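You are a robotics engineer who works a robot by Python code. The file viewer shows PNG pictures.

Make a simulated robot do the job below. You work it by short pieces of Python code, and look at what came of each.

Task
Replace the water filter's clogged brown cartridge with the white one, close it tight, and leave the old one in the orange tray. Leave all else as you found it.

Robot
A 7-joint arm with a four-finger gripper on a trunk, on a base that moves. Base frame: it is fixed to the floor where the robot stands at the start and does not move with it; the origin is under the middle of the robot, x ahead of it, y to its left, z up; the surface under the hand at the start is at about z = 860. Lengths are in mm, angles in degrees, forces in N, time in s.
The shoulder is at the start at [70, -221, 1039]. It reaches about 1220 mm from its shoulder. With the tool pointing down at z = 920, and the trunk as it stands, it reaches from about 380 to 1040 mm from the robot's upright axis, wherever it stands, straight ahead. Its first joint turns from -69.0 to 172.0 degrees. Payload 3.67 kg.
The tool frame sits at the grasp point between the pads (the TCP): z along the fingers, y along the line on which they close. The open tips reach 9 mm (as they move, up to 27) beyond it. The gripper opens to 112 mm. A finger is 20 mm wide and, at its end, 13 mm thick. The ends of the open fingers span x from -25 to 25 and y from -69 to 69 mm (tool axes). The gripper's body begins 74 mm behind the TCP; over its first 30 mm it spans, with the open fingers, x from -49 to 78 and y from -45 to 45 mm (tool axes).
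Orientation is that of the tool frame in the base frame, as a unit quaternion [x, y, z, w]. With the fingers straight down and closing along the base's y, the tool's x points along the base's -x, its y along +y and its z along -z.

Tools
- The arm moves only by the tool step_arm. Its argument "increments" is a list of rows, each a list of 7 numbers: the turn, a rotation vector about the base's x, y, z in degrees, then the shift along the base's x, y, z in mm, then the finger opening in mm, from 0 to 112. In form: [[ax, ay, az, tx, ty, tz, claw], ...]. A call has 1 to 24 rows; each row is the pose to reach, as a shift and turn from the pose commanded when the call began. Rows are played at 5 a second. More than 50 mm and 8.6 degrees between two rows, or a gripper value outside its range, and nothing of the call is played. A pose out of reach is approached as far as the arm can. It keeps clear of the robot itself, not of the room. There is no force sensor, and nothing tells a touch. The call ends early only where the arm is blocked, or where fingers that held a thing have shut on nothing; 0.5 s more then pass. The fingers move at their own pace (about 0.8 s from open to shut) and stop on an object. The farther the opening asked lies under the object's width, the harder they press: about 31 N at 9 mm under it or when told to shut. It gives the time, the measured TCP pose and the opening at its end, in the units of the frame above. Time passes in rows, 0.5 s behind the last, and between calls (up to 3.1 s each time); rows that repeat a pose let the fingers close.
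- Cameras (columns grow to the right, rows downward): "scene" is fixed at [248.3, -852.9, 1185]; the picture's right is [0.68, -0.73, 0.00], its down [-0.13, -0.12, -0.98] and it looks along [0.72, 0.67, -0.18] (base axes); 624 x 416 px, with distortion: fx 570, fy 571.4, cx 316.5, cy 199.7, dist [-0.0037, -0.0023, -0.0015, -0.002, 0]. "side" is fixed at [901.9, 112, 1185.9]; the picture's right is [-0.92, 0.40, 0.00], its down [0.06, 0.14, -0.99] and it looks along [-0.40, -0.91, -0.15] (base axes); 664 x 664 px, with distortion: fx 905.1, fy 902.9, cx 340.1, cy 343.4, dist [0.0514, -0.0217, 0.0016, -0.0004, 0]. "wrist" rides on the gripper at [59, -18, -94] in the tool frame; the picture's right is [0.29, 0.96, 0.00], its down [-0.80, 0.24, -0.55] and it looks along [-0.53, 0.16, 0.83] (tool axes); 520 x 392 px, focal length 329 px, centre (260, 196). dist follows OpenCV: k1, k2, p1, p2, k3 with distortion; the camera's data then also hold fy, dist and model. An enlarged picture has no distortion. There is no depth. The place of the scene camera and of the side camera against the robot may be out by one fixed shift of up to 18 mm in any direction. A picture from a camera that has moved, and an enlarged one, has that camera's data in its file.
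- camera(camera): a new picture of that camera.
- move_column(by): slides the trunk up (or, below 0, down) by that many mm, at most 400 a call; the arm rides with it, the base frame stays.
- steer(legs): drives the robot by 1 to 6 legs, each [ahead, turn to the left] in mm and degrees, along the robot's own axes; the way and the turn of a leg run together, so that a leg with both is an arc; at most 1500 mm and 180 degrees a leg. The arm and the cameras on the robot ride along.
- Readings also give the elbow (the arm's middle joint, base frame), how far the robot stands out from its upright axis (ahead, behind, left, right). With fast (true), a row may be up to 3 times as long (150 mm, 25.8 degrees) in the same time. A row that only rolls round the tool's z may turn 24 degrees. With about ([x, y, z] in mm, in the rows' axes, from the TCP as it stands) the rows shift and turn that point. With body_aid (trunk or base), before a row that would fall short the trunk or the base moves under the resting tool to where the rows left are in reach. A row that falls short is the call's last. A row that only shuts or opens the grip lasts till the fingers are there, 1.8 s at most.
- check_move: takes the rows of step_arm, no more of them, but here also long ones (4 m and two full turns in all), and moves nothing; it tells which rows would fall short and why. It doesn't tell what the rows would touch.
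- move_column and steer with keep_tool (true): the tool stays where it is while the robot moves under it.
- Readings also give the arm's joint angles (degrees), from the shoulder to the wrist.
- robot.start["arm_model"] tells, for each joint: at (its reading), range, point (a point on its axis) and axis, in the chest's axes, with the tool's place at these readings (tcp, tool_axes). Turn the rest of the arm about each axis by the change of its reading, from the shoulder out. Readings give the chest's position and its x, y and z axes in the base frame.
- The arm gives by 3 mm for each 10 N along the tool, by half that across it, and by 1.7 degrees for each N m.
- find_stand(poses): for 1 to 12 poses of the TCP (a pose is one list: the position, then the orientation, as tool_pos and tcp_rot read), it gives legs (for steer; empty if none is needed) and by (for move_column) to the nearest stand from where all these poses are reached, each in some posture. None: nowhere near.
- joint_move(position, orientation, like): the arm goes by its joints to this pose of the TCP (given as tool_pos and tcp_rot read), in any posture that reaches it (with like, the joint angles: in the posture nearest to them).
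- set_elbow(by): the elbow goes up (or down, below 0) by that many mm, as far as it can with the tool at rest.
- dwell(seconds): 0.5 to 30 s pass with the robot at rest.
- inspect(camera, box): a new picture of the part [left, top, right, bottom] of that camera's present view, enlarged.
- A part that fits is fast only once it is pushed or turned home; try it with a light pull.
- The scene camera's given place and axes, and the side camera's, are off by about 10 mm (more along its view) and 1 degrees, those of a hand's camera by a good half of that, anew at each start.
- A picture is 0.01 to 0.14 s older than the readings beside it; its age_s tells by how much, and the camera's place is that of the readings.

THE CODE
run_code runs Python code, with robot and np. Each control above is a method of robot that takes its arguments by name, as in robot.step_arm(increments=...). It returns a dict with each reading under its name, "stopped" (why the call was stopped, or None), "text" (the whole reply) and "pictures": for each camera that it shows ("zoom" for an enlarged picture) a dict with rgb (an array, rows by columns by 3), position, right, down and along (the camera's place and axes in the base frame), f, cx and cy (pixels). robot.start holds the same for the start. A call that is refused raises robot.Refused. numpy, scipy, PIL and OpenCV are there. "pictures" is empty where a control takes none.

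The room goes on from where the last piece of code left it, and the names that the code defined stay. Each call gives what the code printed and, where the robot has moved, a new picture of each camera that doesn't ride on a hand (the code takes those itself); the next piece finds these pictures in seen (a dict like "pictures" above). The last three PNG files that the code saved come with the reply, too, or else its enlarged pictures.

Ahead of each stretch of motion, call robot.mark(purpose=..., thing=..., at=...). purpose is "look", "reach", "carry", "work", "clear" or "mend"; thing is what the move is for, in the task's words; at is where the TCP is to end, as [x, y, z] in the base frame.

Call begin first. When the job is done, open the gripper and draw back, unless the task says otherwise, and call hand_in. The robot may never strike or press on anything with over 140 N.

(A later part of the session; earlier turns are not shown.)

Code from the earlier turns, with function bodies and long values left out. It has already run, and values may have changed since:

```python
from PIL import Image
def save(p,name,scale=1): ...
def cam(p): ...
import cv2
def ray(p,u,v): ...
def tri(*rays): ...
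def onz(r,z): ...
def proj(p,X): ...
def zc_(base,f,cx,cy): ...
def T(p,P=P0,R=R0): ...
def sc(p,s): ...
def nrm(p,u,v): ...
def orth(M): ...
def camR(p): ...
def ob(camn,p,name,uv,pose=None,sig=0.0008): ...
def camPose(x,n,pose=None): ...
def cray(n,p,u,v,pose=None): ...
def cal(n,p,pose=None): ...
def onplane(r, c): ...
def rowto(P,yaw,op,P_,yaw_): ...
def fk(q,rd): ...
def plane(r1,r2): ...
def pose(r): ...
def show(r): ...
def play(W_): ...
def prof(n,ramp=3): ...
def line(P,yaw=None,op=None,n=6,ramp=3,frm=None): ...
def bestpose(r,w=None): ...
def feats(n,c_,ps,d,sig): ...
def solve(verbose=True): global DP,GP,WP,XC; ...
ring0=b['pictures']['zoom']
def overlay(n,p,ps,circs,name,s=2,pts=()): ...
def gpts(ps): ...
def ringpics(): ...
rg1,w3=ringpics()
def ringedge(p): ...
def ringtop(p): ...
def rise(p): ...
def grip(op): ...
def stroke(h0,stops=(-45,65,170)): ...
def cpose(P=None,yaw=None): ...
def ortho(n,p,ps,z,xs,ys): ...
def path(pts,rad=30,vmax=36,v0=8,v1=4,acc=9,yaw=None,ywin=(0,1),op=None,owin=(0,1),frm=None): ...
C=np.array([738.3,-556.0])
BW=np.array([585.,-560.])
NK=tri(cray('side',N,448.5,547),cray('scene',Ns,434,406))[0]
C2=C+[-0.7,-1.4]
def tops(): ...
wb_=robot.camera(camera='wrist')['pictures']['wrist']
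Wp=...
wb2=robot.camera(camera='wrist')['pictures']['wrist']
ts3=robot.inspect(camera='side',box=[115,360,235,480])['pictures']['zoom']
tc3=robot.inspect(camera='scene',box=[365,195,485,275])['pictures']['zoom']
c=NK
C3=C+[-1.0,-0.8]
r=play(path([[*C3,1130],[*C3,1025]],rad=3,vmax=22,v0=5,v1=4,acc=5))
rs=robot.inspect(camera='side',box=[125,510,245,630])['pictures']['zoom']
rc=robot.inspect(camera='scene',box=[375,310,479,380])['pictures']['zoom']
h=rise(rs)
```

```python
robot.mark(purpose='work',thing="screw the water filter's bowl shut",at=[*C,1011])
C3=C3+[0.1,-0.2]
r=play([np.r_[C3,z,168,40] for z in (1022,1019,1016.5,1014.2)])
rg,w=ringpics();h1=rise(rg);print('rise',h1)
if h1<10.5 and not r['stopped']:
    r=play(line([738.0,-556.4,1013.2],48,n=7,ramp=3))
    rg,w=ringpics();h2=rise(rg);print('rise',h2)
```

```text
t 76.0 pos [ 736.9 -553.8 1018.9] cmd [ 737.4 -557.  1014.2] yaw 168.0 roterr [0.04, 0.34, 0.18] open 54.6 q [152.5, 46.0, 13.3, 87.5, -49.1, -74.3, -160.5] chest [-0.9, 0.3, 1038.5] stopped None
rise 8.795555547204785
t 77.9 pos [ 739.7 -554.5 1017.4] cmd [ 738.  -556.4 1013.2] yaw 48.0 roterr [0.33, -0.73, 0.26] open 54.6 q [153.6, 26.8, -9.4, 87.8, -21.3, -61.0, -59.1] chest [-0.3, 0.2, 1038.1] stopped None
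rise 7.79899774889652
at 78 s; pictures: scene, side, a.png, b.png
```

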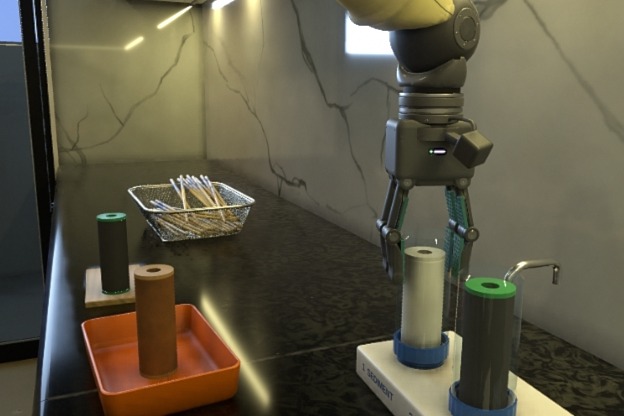

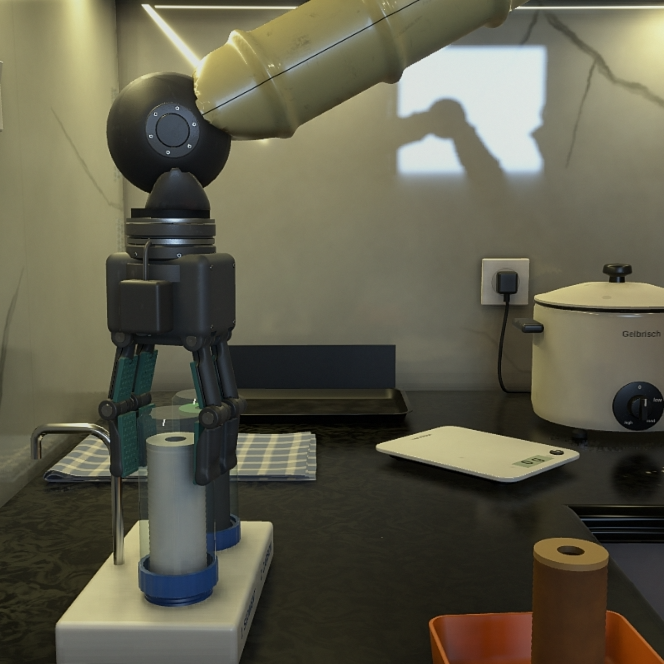

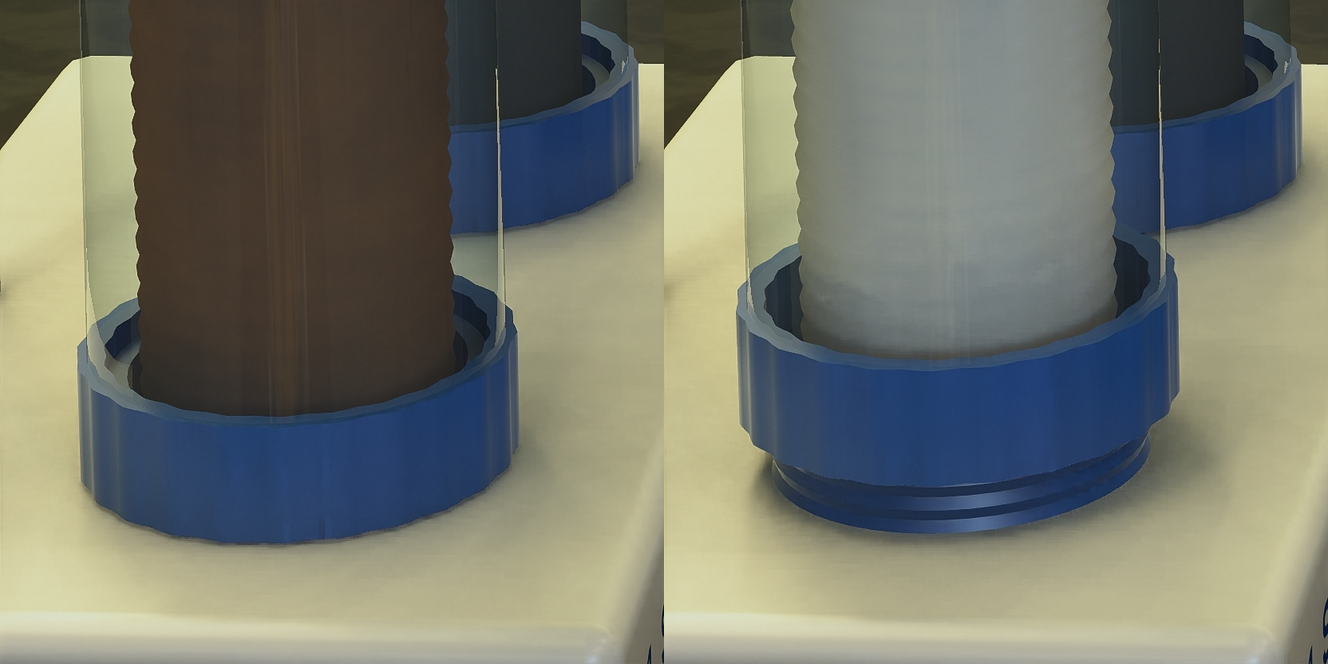

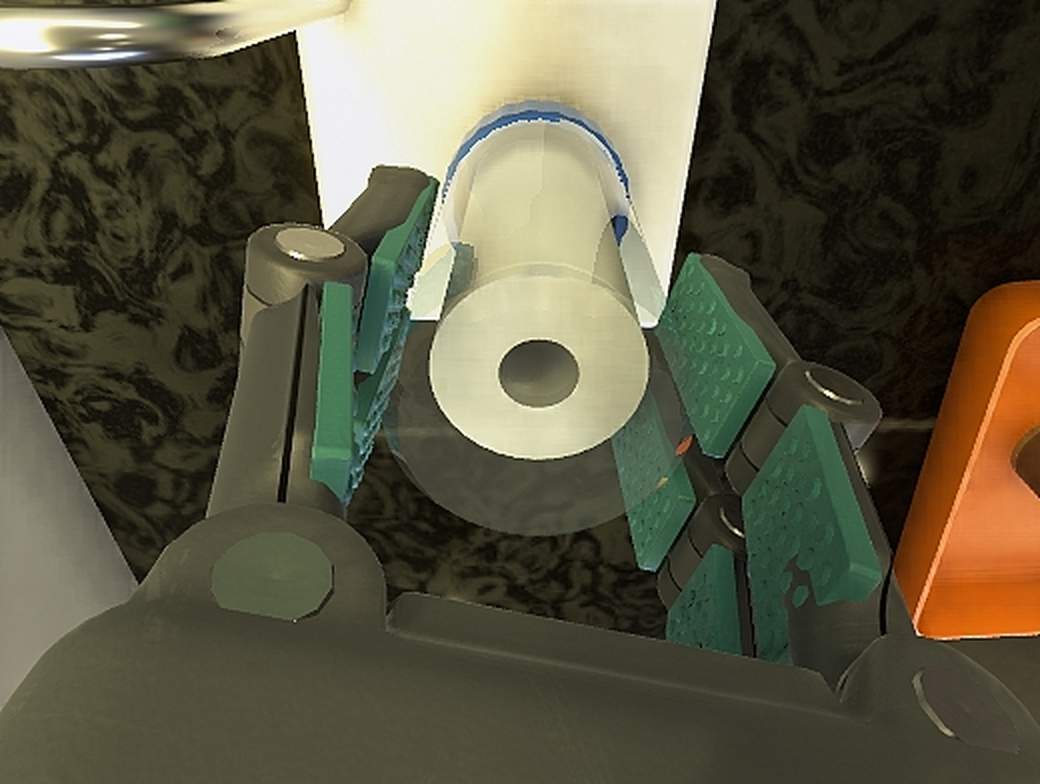

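```python
C=np.array([738.4,-556.2])
r=play(line([*C,1012.3],-200,n=13,ramp=2))
rg,w=ringpics();h=rise(rg);print('rise',h,'expected',7.8-248/120)
if abs(h-(7.8-248/120))<.4 and not r['stopped']:
    robot.mark(purpose='work',thing="screw the water filter's bowl shut (regrip, second stroke)",at=[*C,1010.5])
    Wp=grip(70);Wp+=line([*C,1008+h],168,n=18,ramp=2,frm=Wp[-1])
    r=play(Wp)
    rg,w=ringpics();print('rise',rise(rg))
```

```text
t 80.9 pos [ 737.6 -554.  1014.4] cmd [ 738.4 -556.2 1012.3] yaw -200.0 roterr [-0.19, 0.27, -0.15] open 54.6 q [129.7, -9.7, -57.7, 87.8, 47.7, -72.7, 140.3] chest [-0.8, 0.5, 1038.4] stopped None
rise 5.722259757276312 expected 5.7333333333333325
t 85.4 pos [ 738.1 -553.5 1014.8] cmd [ 738.4 -556.2 1013.7] yaw 168.0 roterr [-0.2, 0.25, 0.18] open 69.9 q [152.5, 45.8, 13.0, 87.8, -49.2, -73.7, -160.4] chest [-0.6, 0.2, 1038.2] stopped None
rise 5.710511156325382
at 85 s; pictures: scene, side, a.png, b.png
```

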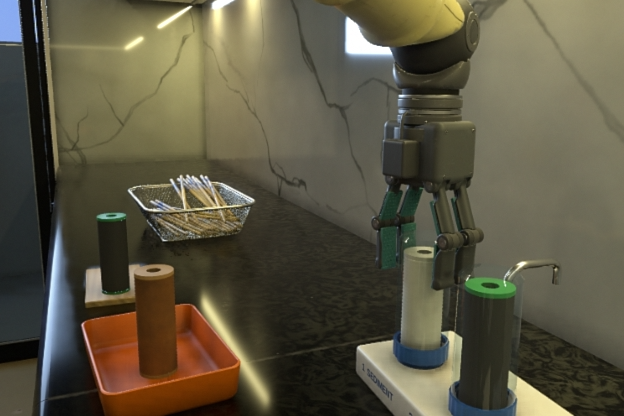

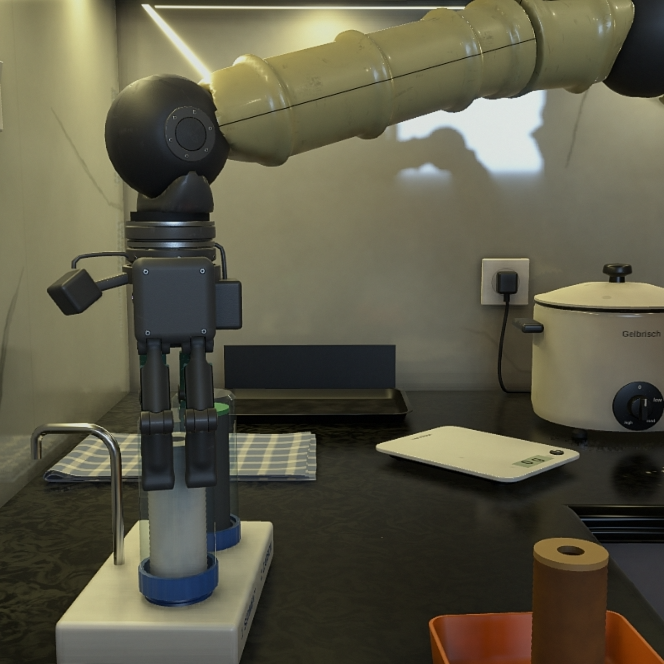

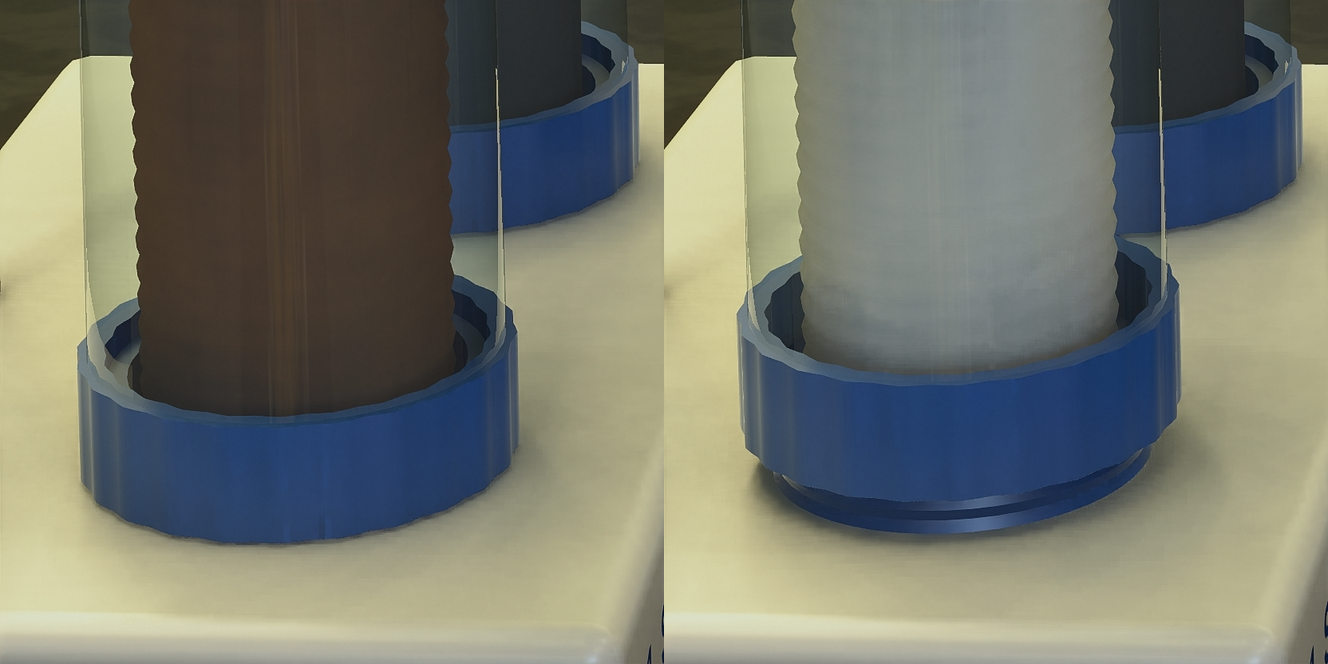

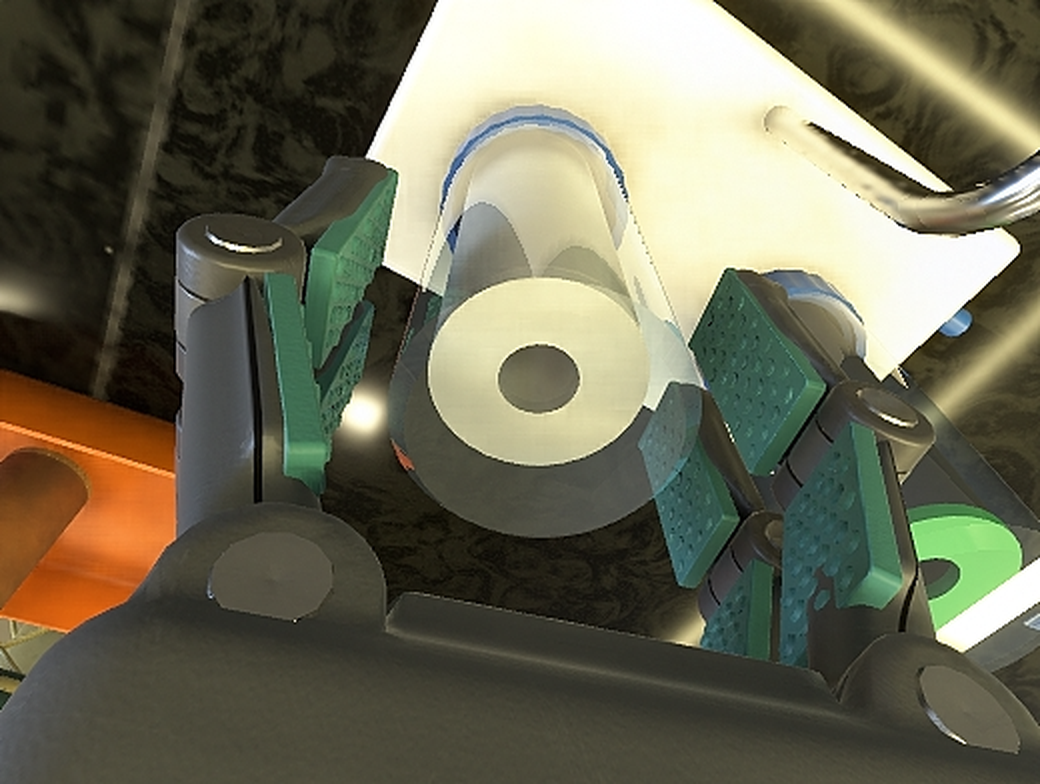

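```python
C=np.array([738.7,-556.6])
Wp=grip(40);Wp+=line([*C,1010.2],-200,n=18,ramp=2,frm=Wp[-1])
r=play(Wp)
rg,w=ringpics();h=rise(rg);print('rise',h,'expected',5.71-368/120)
if abs(h-(5.71-368/120))<.3 and not r['stopped']:
    robot.mark(purpose='work',thing="screw the water filter's bowl tight (regrip, last stroke)",at=[*C,1007])
    Wp=grip(70);Wp+=line([*C,1008+h],168,n=18,ramp=2,frm=Wp[-1])
    r=play(Wp)
    yw=168-(h*120-25)
    Wp=grip(40);Wp+=line([*C,1007.3],yw,n=16,ramp=3,frm=Wp[-1])
    r=play(Wp)
    rgA,wA=ringpics();print('rise',rise(rgA))
```

```text
t 89.8 pos [ 739.2 -555.6 1010.5] cmd [ 738.7 -556.6 1010.2] yaw -200.0 roterr [0.07, -0.25, -0.04] open 54.8 q [129.6, -9.6, -57.6, 87.9, 48.0, -72.5, 140.0] chest [-0.8, 0.1, 1038.4] stopped None
rise 2.607498316932793 expected 2.643333333333333
t 94.3 pos [ 738.9 -555.4 1010.2] cmd [ 738.7 -556.6 1010.6] yaw 168.0 roterr [0.14, 0.22, 0.52] open 69.8 q [152.2, 46.0, 13.1, 87.7, -49.2, -73.7, -160.7] chest [-0.7, 0.1, 1037.8] stopped None
t 98.3 pos [ 738.  -555.9 1008.4] cmd [ 738.7 -556.6 1007.3] yaw -119.9 roterr [-0.22, -0.53, -0.1] open 54.0 q [139.6, -1.2, -42.0, 88.2, 30.2, -62.9, 71.4] chest [-1.0, 0.3, 1037.9] stopped None
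rise 0.21769466467899015
at 98 s; pictures: scene, side, a.png, b.png
```

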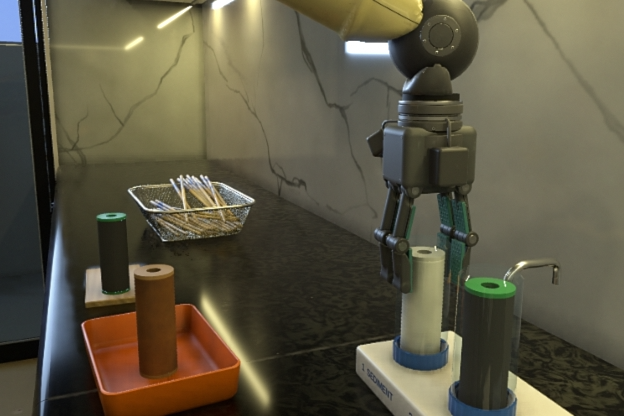

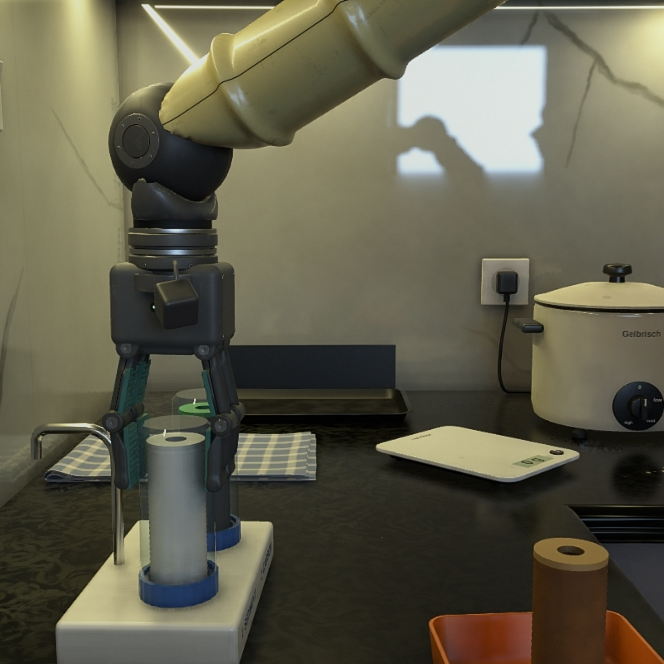

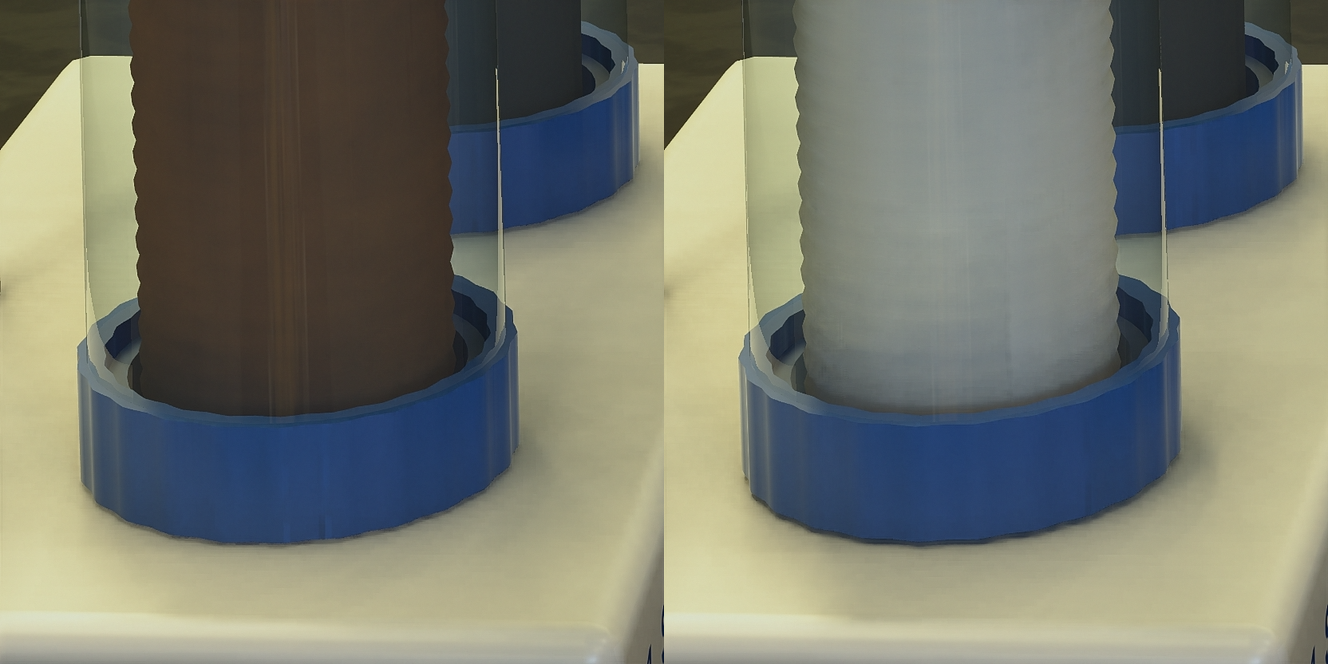

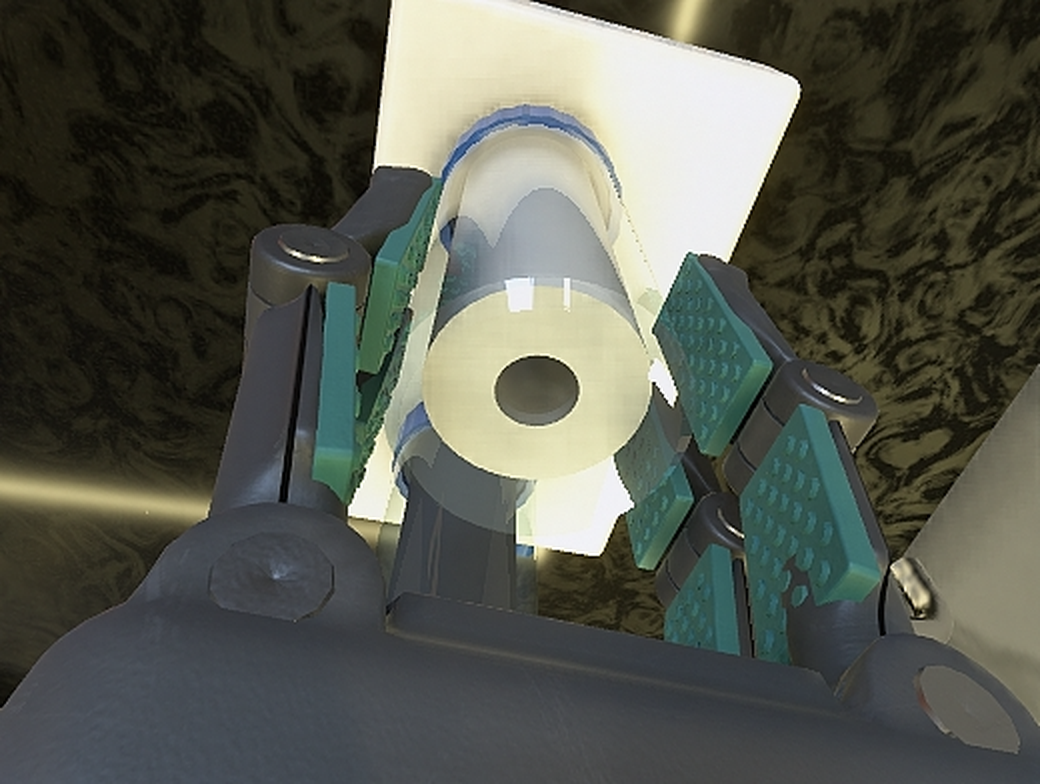

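```python
base0=robot.inspect(camera='side',box=[20,370,310,664])['pictures']['zoom']
def basecheck(name='c.png'):
    p=robot.inspect(camera='side',box=[20,370,310,664])['pictures']['zoom']
    def gc(q):
        im=np.asarray(q['rgb']).astype(float)[:130];m=(im[...,1]>im[...,0]*1.25)&(im[...,1]>110);y,x=np.nonzero(m);return np.array([x.mean(),y.mean()])
    print('green cap shift px',np.round(gc(p)-gc(base0),2).tolist(),'(4.8 px per degree)')
    Image.fromarray(np.clip(np.abs(p['rgb'].astype(int)-base0['rgb'].astype(int))*3,0,255).astype(np.uint8)).save(name)
r=play(line([*C,1006.8],-156,n=7,ramp=2))
rgB,wB_=ringpics();print('rise',rise(rgB));basecheck()
```

```text
t 99.9 pos [ 737.9 -555.4 1008.1] cmd [ 738.7 -556.6 1006.8] yaw -156.0 roterr [-0.34, -0.07, 0.24] open 54.0 q [135.3, -5.5, -48.8, 88.2, 38.4, -66.6, 101.7] chest [-0.9, 0.3, 1037.8] stopped None
rise -0.07602035909425053
green cap shift px [22.44, -0.15] (4.8 px per degree)
at 100 s; pictures: scene, side, a.png, b.png, c.png
```

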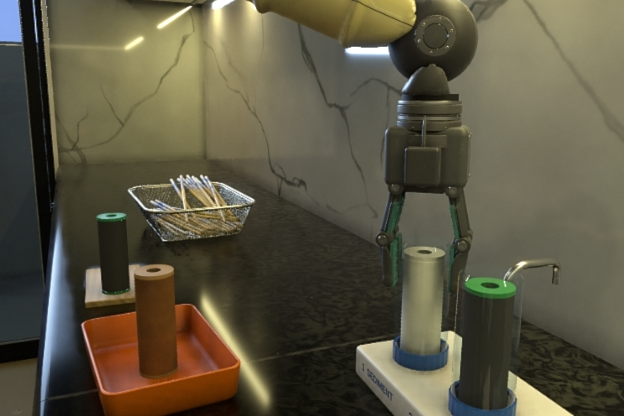

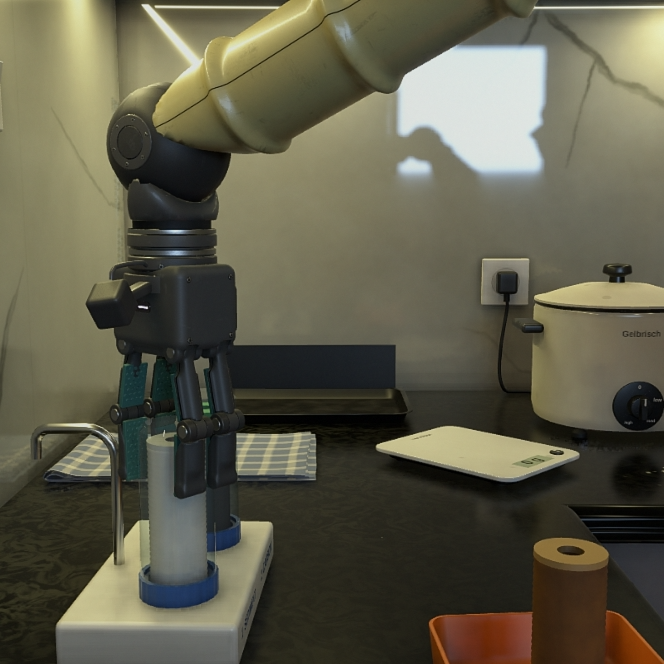

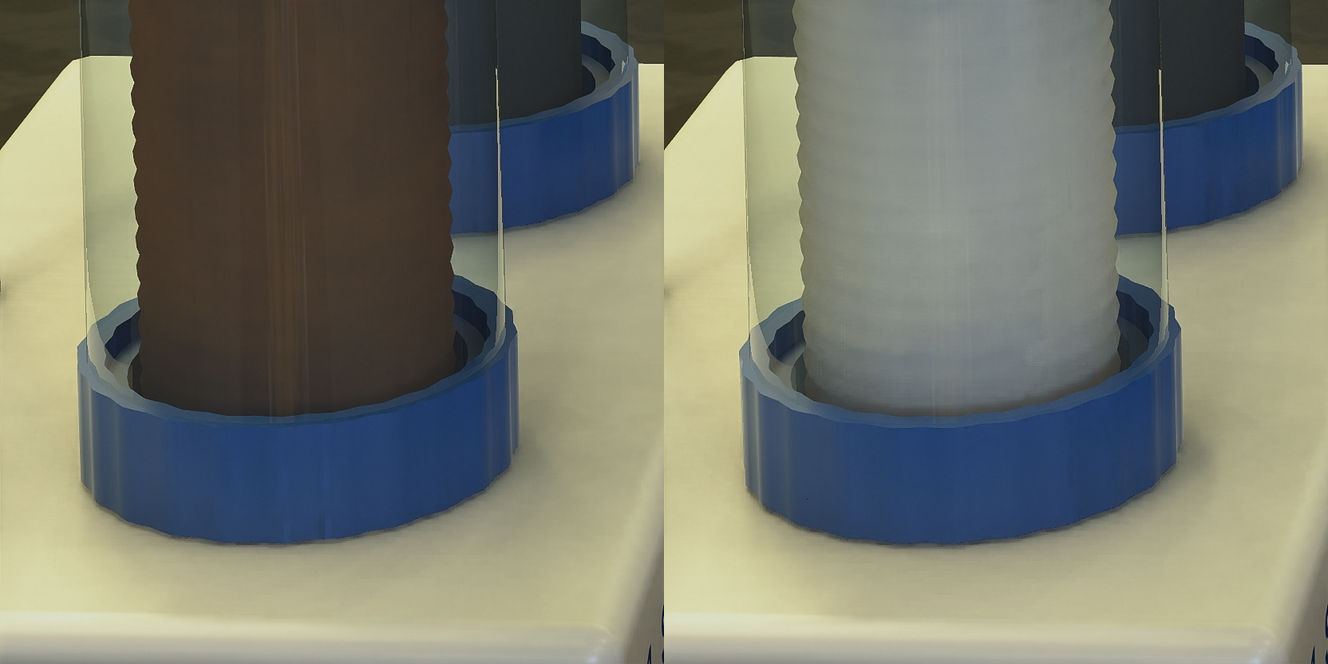

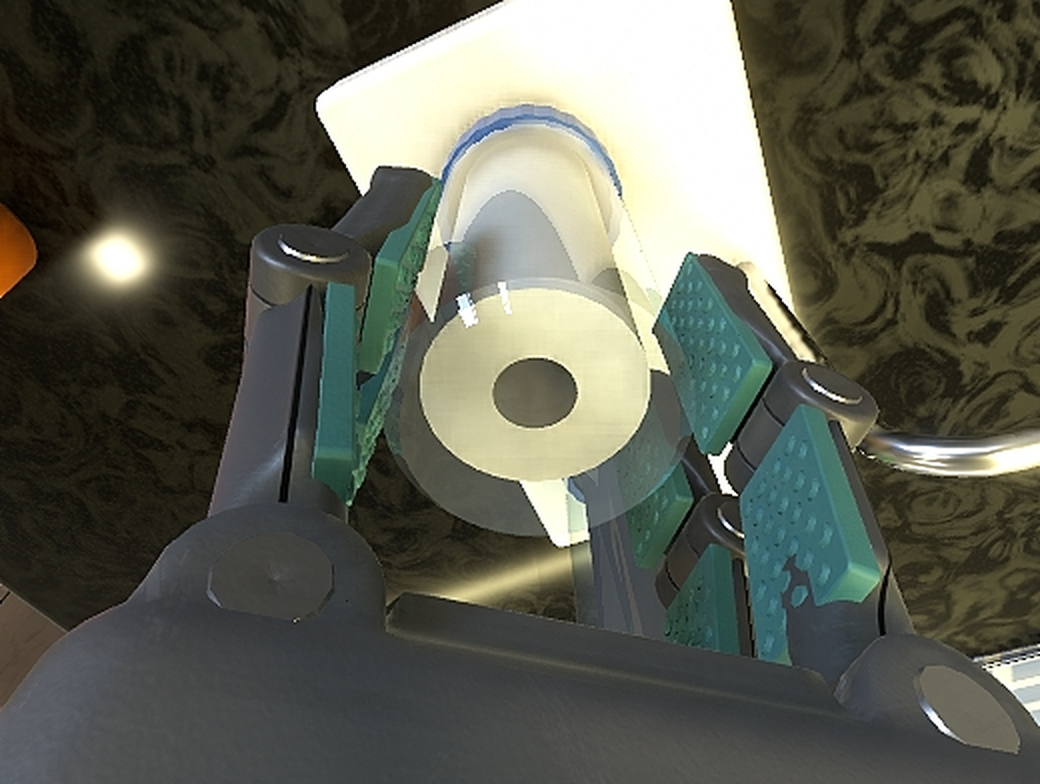

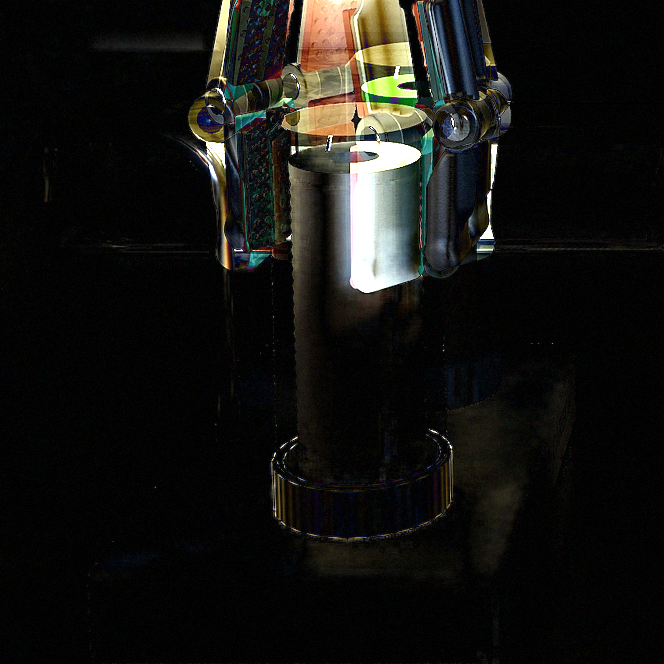

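```python
def diff(a,b,name,k=4): Image.fromarray(np.clip(np.abs(a['rgb'].astype(int)-b['rgb'].astype(int))*k,0,255).astype(np.uint8)).save(name)
r=play(line([*C,1006.4],-171,n=4,ramp=2))
rgC,wC_=ringpics();print('rise',rise(rgC))
Image.fromarray(np.hstack([rgB['rgb'],rgC['rgb']]).astype(np.uint8)).save('a.png')
diff(rgB,rgC,'b.png')
base1=robot.inspect(camera='side',box=[20,370,310,664])['pictures']['zoom'];diff(base0,base1,'c.png')
```

```text
t 100.9 pos [ 738.4 -554.9 1009.5] cmd [ 738.7 -556.6 1006.4] yaw -171.0 roterr [-0.34, -0.03, 0.64] open 54.0 q [133.3, -7.1, -51.9, 88.1, 41.9, -68.5, 114.2] chest [-0.9, -1.2, 1039.2] stopped None
rise -0.18659542686770586
at 101 s; pictures: scene, side, a.png, b.png, c.png
```

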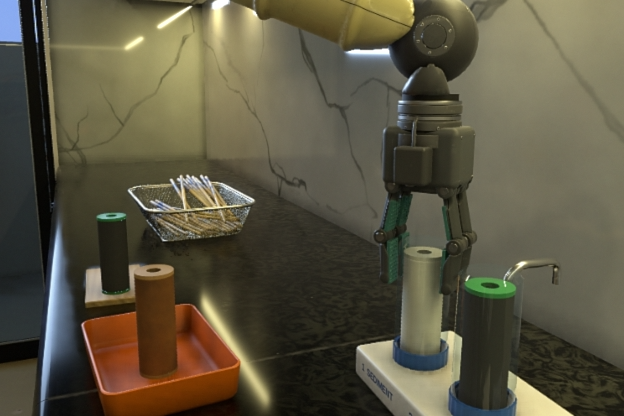

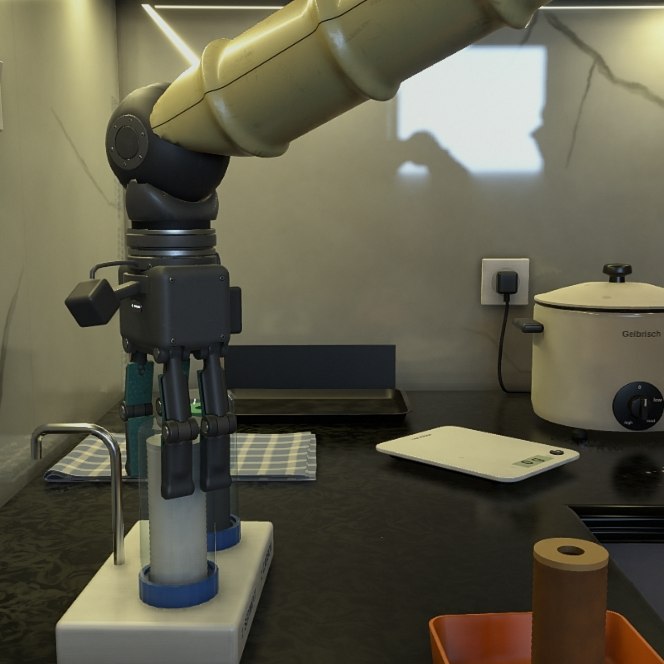

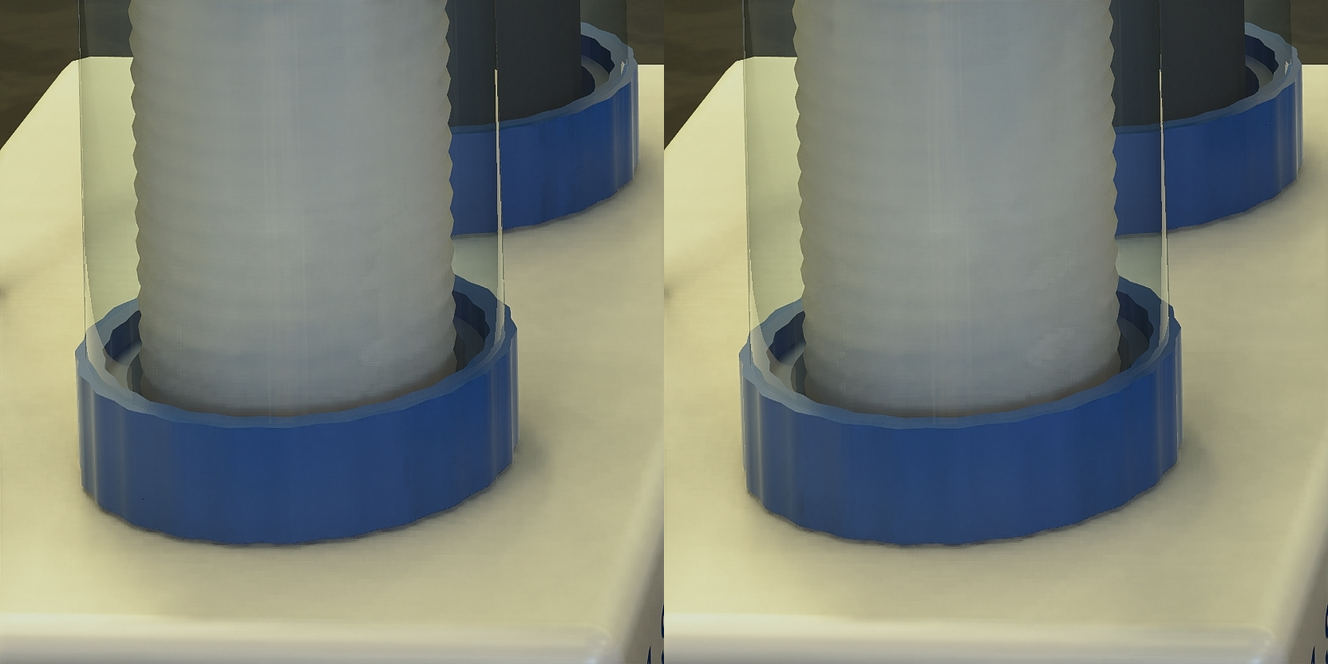

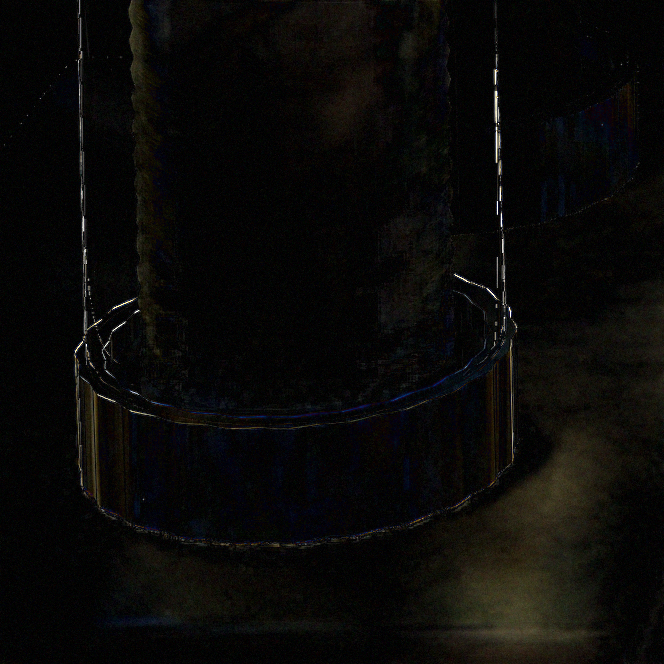

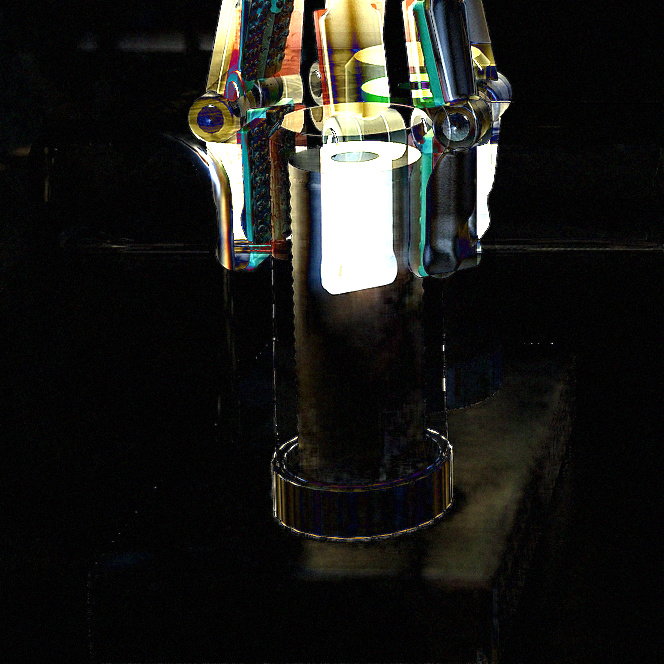

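```python
r=play(line([*C,1006.2],-182,n=4,ramp=2))
rgD,wD_=ringpics();print('rise',rise(rgD))
Image.fromarray(np.hstack([rgC['rgb'],rgD['rgb']]).astype(np.uint8)).save('a.png')
diff(rgC,rgD,'b.png')
base2=robot.inspect(camera='side',box=[20,370,310,664])['pictures']['zoom'];diff(base1,base2,'c.png')
```

```text
t 101.9 pos [ 738.9 -554.9 1009.2] cmd [ 738.7 -556.6 1006.2] yaw -182.0 roterr [0.0, 0.11, 1.43] open 54.0 q [132.1, -7.8, -53.6, 87.8, 43.7, -70.0, 123.3] chest [-0.6, -1.1, 1039.2] stopped None
rise -0.2522493733581949
at 102 s; pictures: scene, side, a.png, b.png, c.png
```

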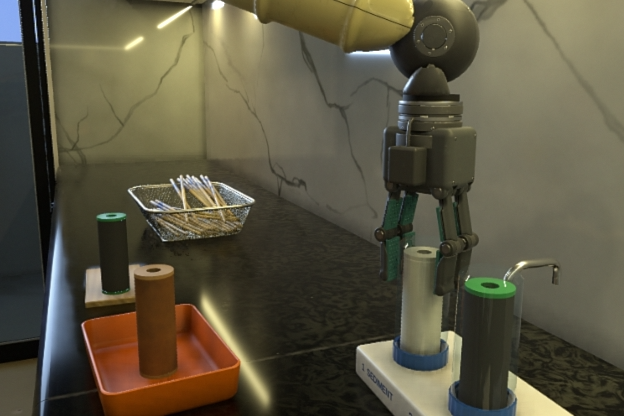

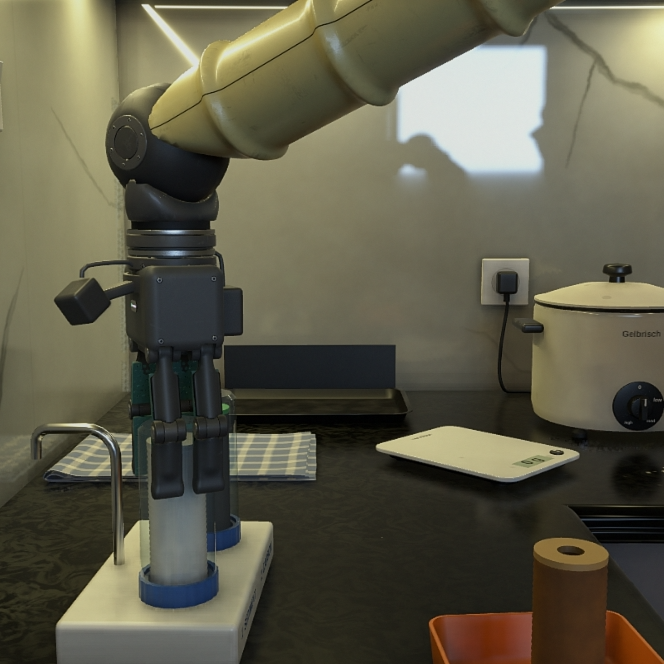

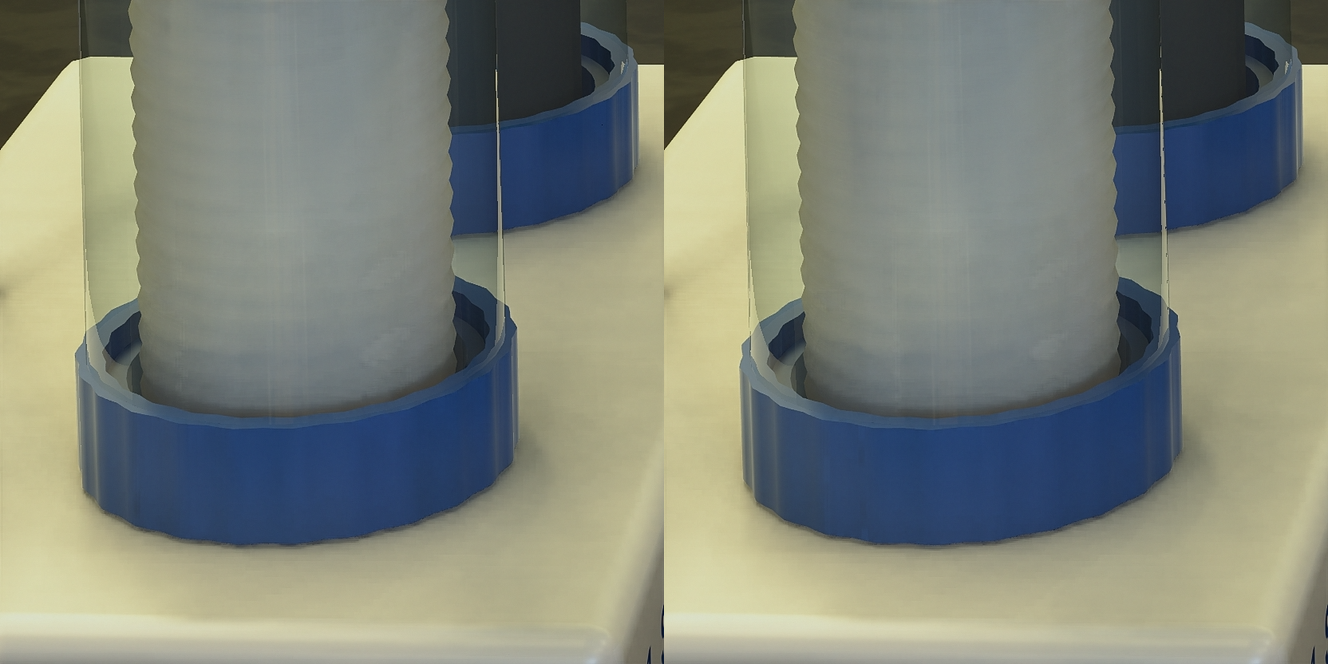

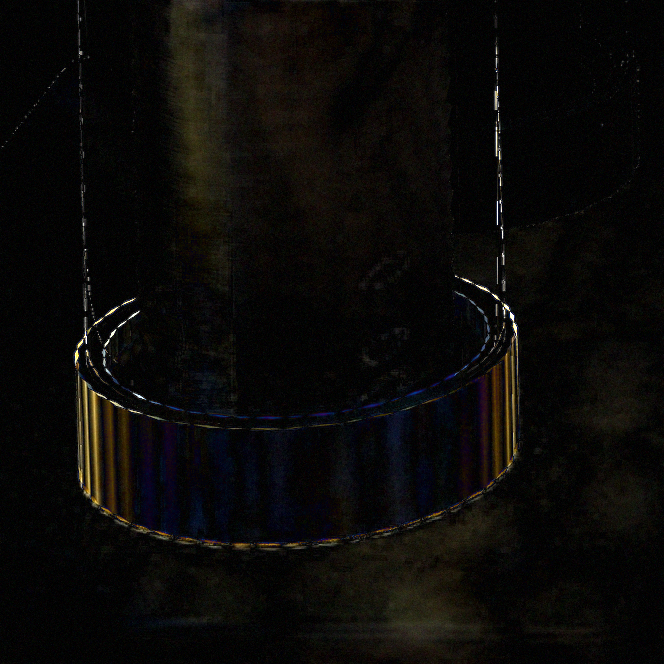

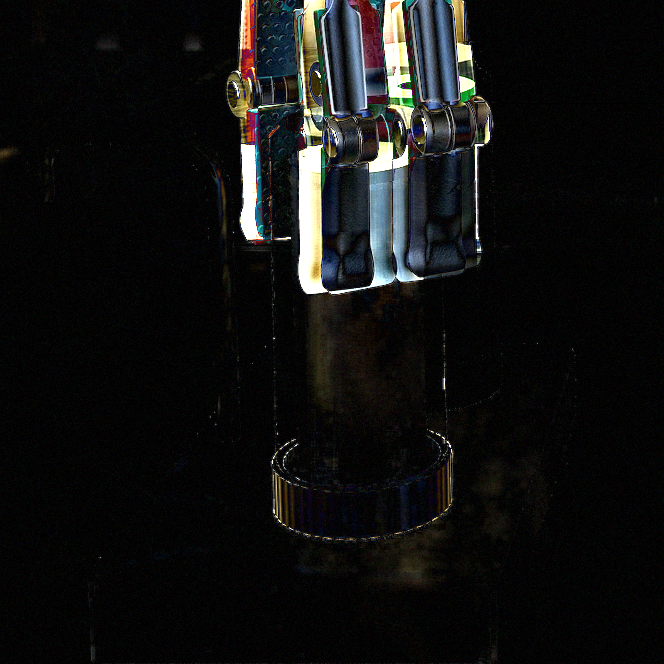

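```python
def phase(p,h,N=24):
    im=np.asarray(p['rgb']).astype(np.float32);s=(im[...,2]-im[...,0])/(im.sum(-1)+1)
    cs=cal('side',p);a0=np.degrees(np.arctan2(*(cs['position']-NK)[[1,0]]))
    th=np.radians(a0+np.linspace(-75,75,601));rr=np.linspace(27.5,32,91)
    X=np.stack([NK[0]+.3+rr[None]*np.cos(th)[:,None],NK[1]+rr[None]*np.sin(th)[:,None],np.full((601,91),897.1+h)],-1)
    uv=proj(cs,X.reshape(-1,3)).astype(np.float32).reshape(601,91,2)
    v=cv2.remap(s,uv[...,0],uv[...,1],cv2.INTER_LINEAR);rad=np.clip((v-.05)/.2,0,1).sum(1)*.05
    t=th-th.mean();M=np.c_[np.cos(N*th),np.sin(N*th),np.vander(t,5)];co=np.linalg.lstsq(M,rad,rcond=None)[0]
    return round(float(np.degrees(np.arctan2(co[1],co[0]))/N%(360/N)),2),round(float(np.hypot(*co[:2])),3)
for n,p,yw in [('start',ring0,None),('1',rg1,None),('A',rgA,-120.0),('B',rgB,-155.76),('C',rgC,-170.36),('D',rgD,-180.57)]:
    ph=phase(p,rise(p));print(n,ph,None if yw is None else round((ph[0]-yw)%15,2))
```

```text
start (10.95, 0.229) None
1 (8.12, 0.216) None
A (3.93, 0.234) 3.93
B (13.21, 0.233) 3.97
C (14.43, 0.244) 4.79
D (8.0, 0.237) 8.57
at 102 s; pictures: none, as the robot has not moved
```

```python
robot.mark(purpose='work',thing="check the water filter's bowl with a light pull",at=[*C,1010.8])
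r=play([np.r_[C,1008.5,-181,40],np.r_[C,1010.8,-181,40]])
rgE,_=ringpics();hE=rise(rgE);print('under pull',hE,phase(rgE,hE))
if hE<0:
    robot.mark(purpose='clear',thing="water filter",at=[680,-470,1125])
    Wp=grip(78);Wp+=path([[*C,1095],[680,-470,1125]],rad=[(30,40)],vmax=34,v0=10,v1=6,acc=9,op=112,owin=(.5,1),frm=Wp[-1])
    r=play(Wp)
    rgF,_=ringpics();hF=rise(rgF);print('final',hF,phase(rgF,hF))
    save(robot.inspect(camera='side',box=[20,370,310,664])['pictures']['zoom'],'b.png',1.3)
    save(robot.inspect(camera='scene',box=[40,170,400,416])['pictures']['zoom'],'c.png',1.5)
```

```text
t 103.0 pos [ 738.9 -554.9 1009.3] cmd [ 738.7 -556.6 1010.8] yaw -181.0 roterr [0.0, 0.23, 0.43] open 54.0 q [132.2, -7.8, -53.6, 87.9, 43.6, -69.9, 123.3] chest [0.9, -0.5, 1037.8] stopped None
under pull -0.20249059286014004 (8.06, 0.231)
t 107.1 pos [ 679.  -469.4 1126.4] cmd [ 680. -470. 1125.] yaw -181.0 roterr [0.0, 0.11, 0.31] open 111.9 q [150.3, -11.4, -43.2, 95.6, 29.2, -71.1, 134.2] chest [-0.4, -0.6, 1039.0] stopped None
final -0.22115013554691063 (8.03, 0.231)
at 107 s; pictures: scene, side, a.png, b.png, c.png
```

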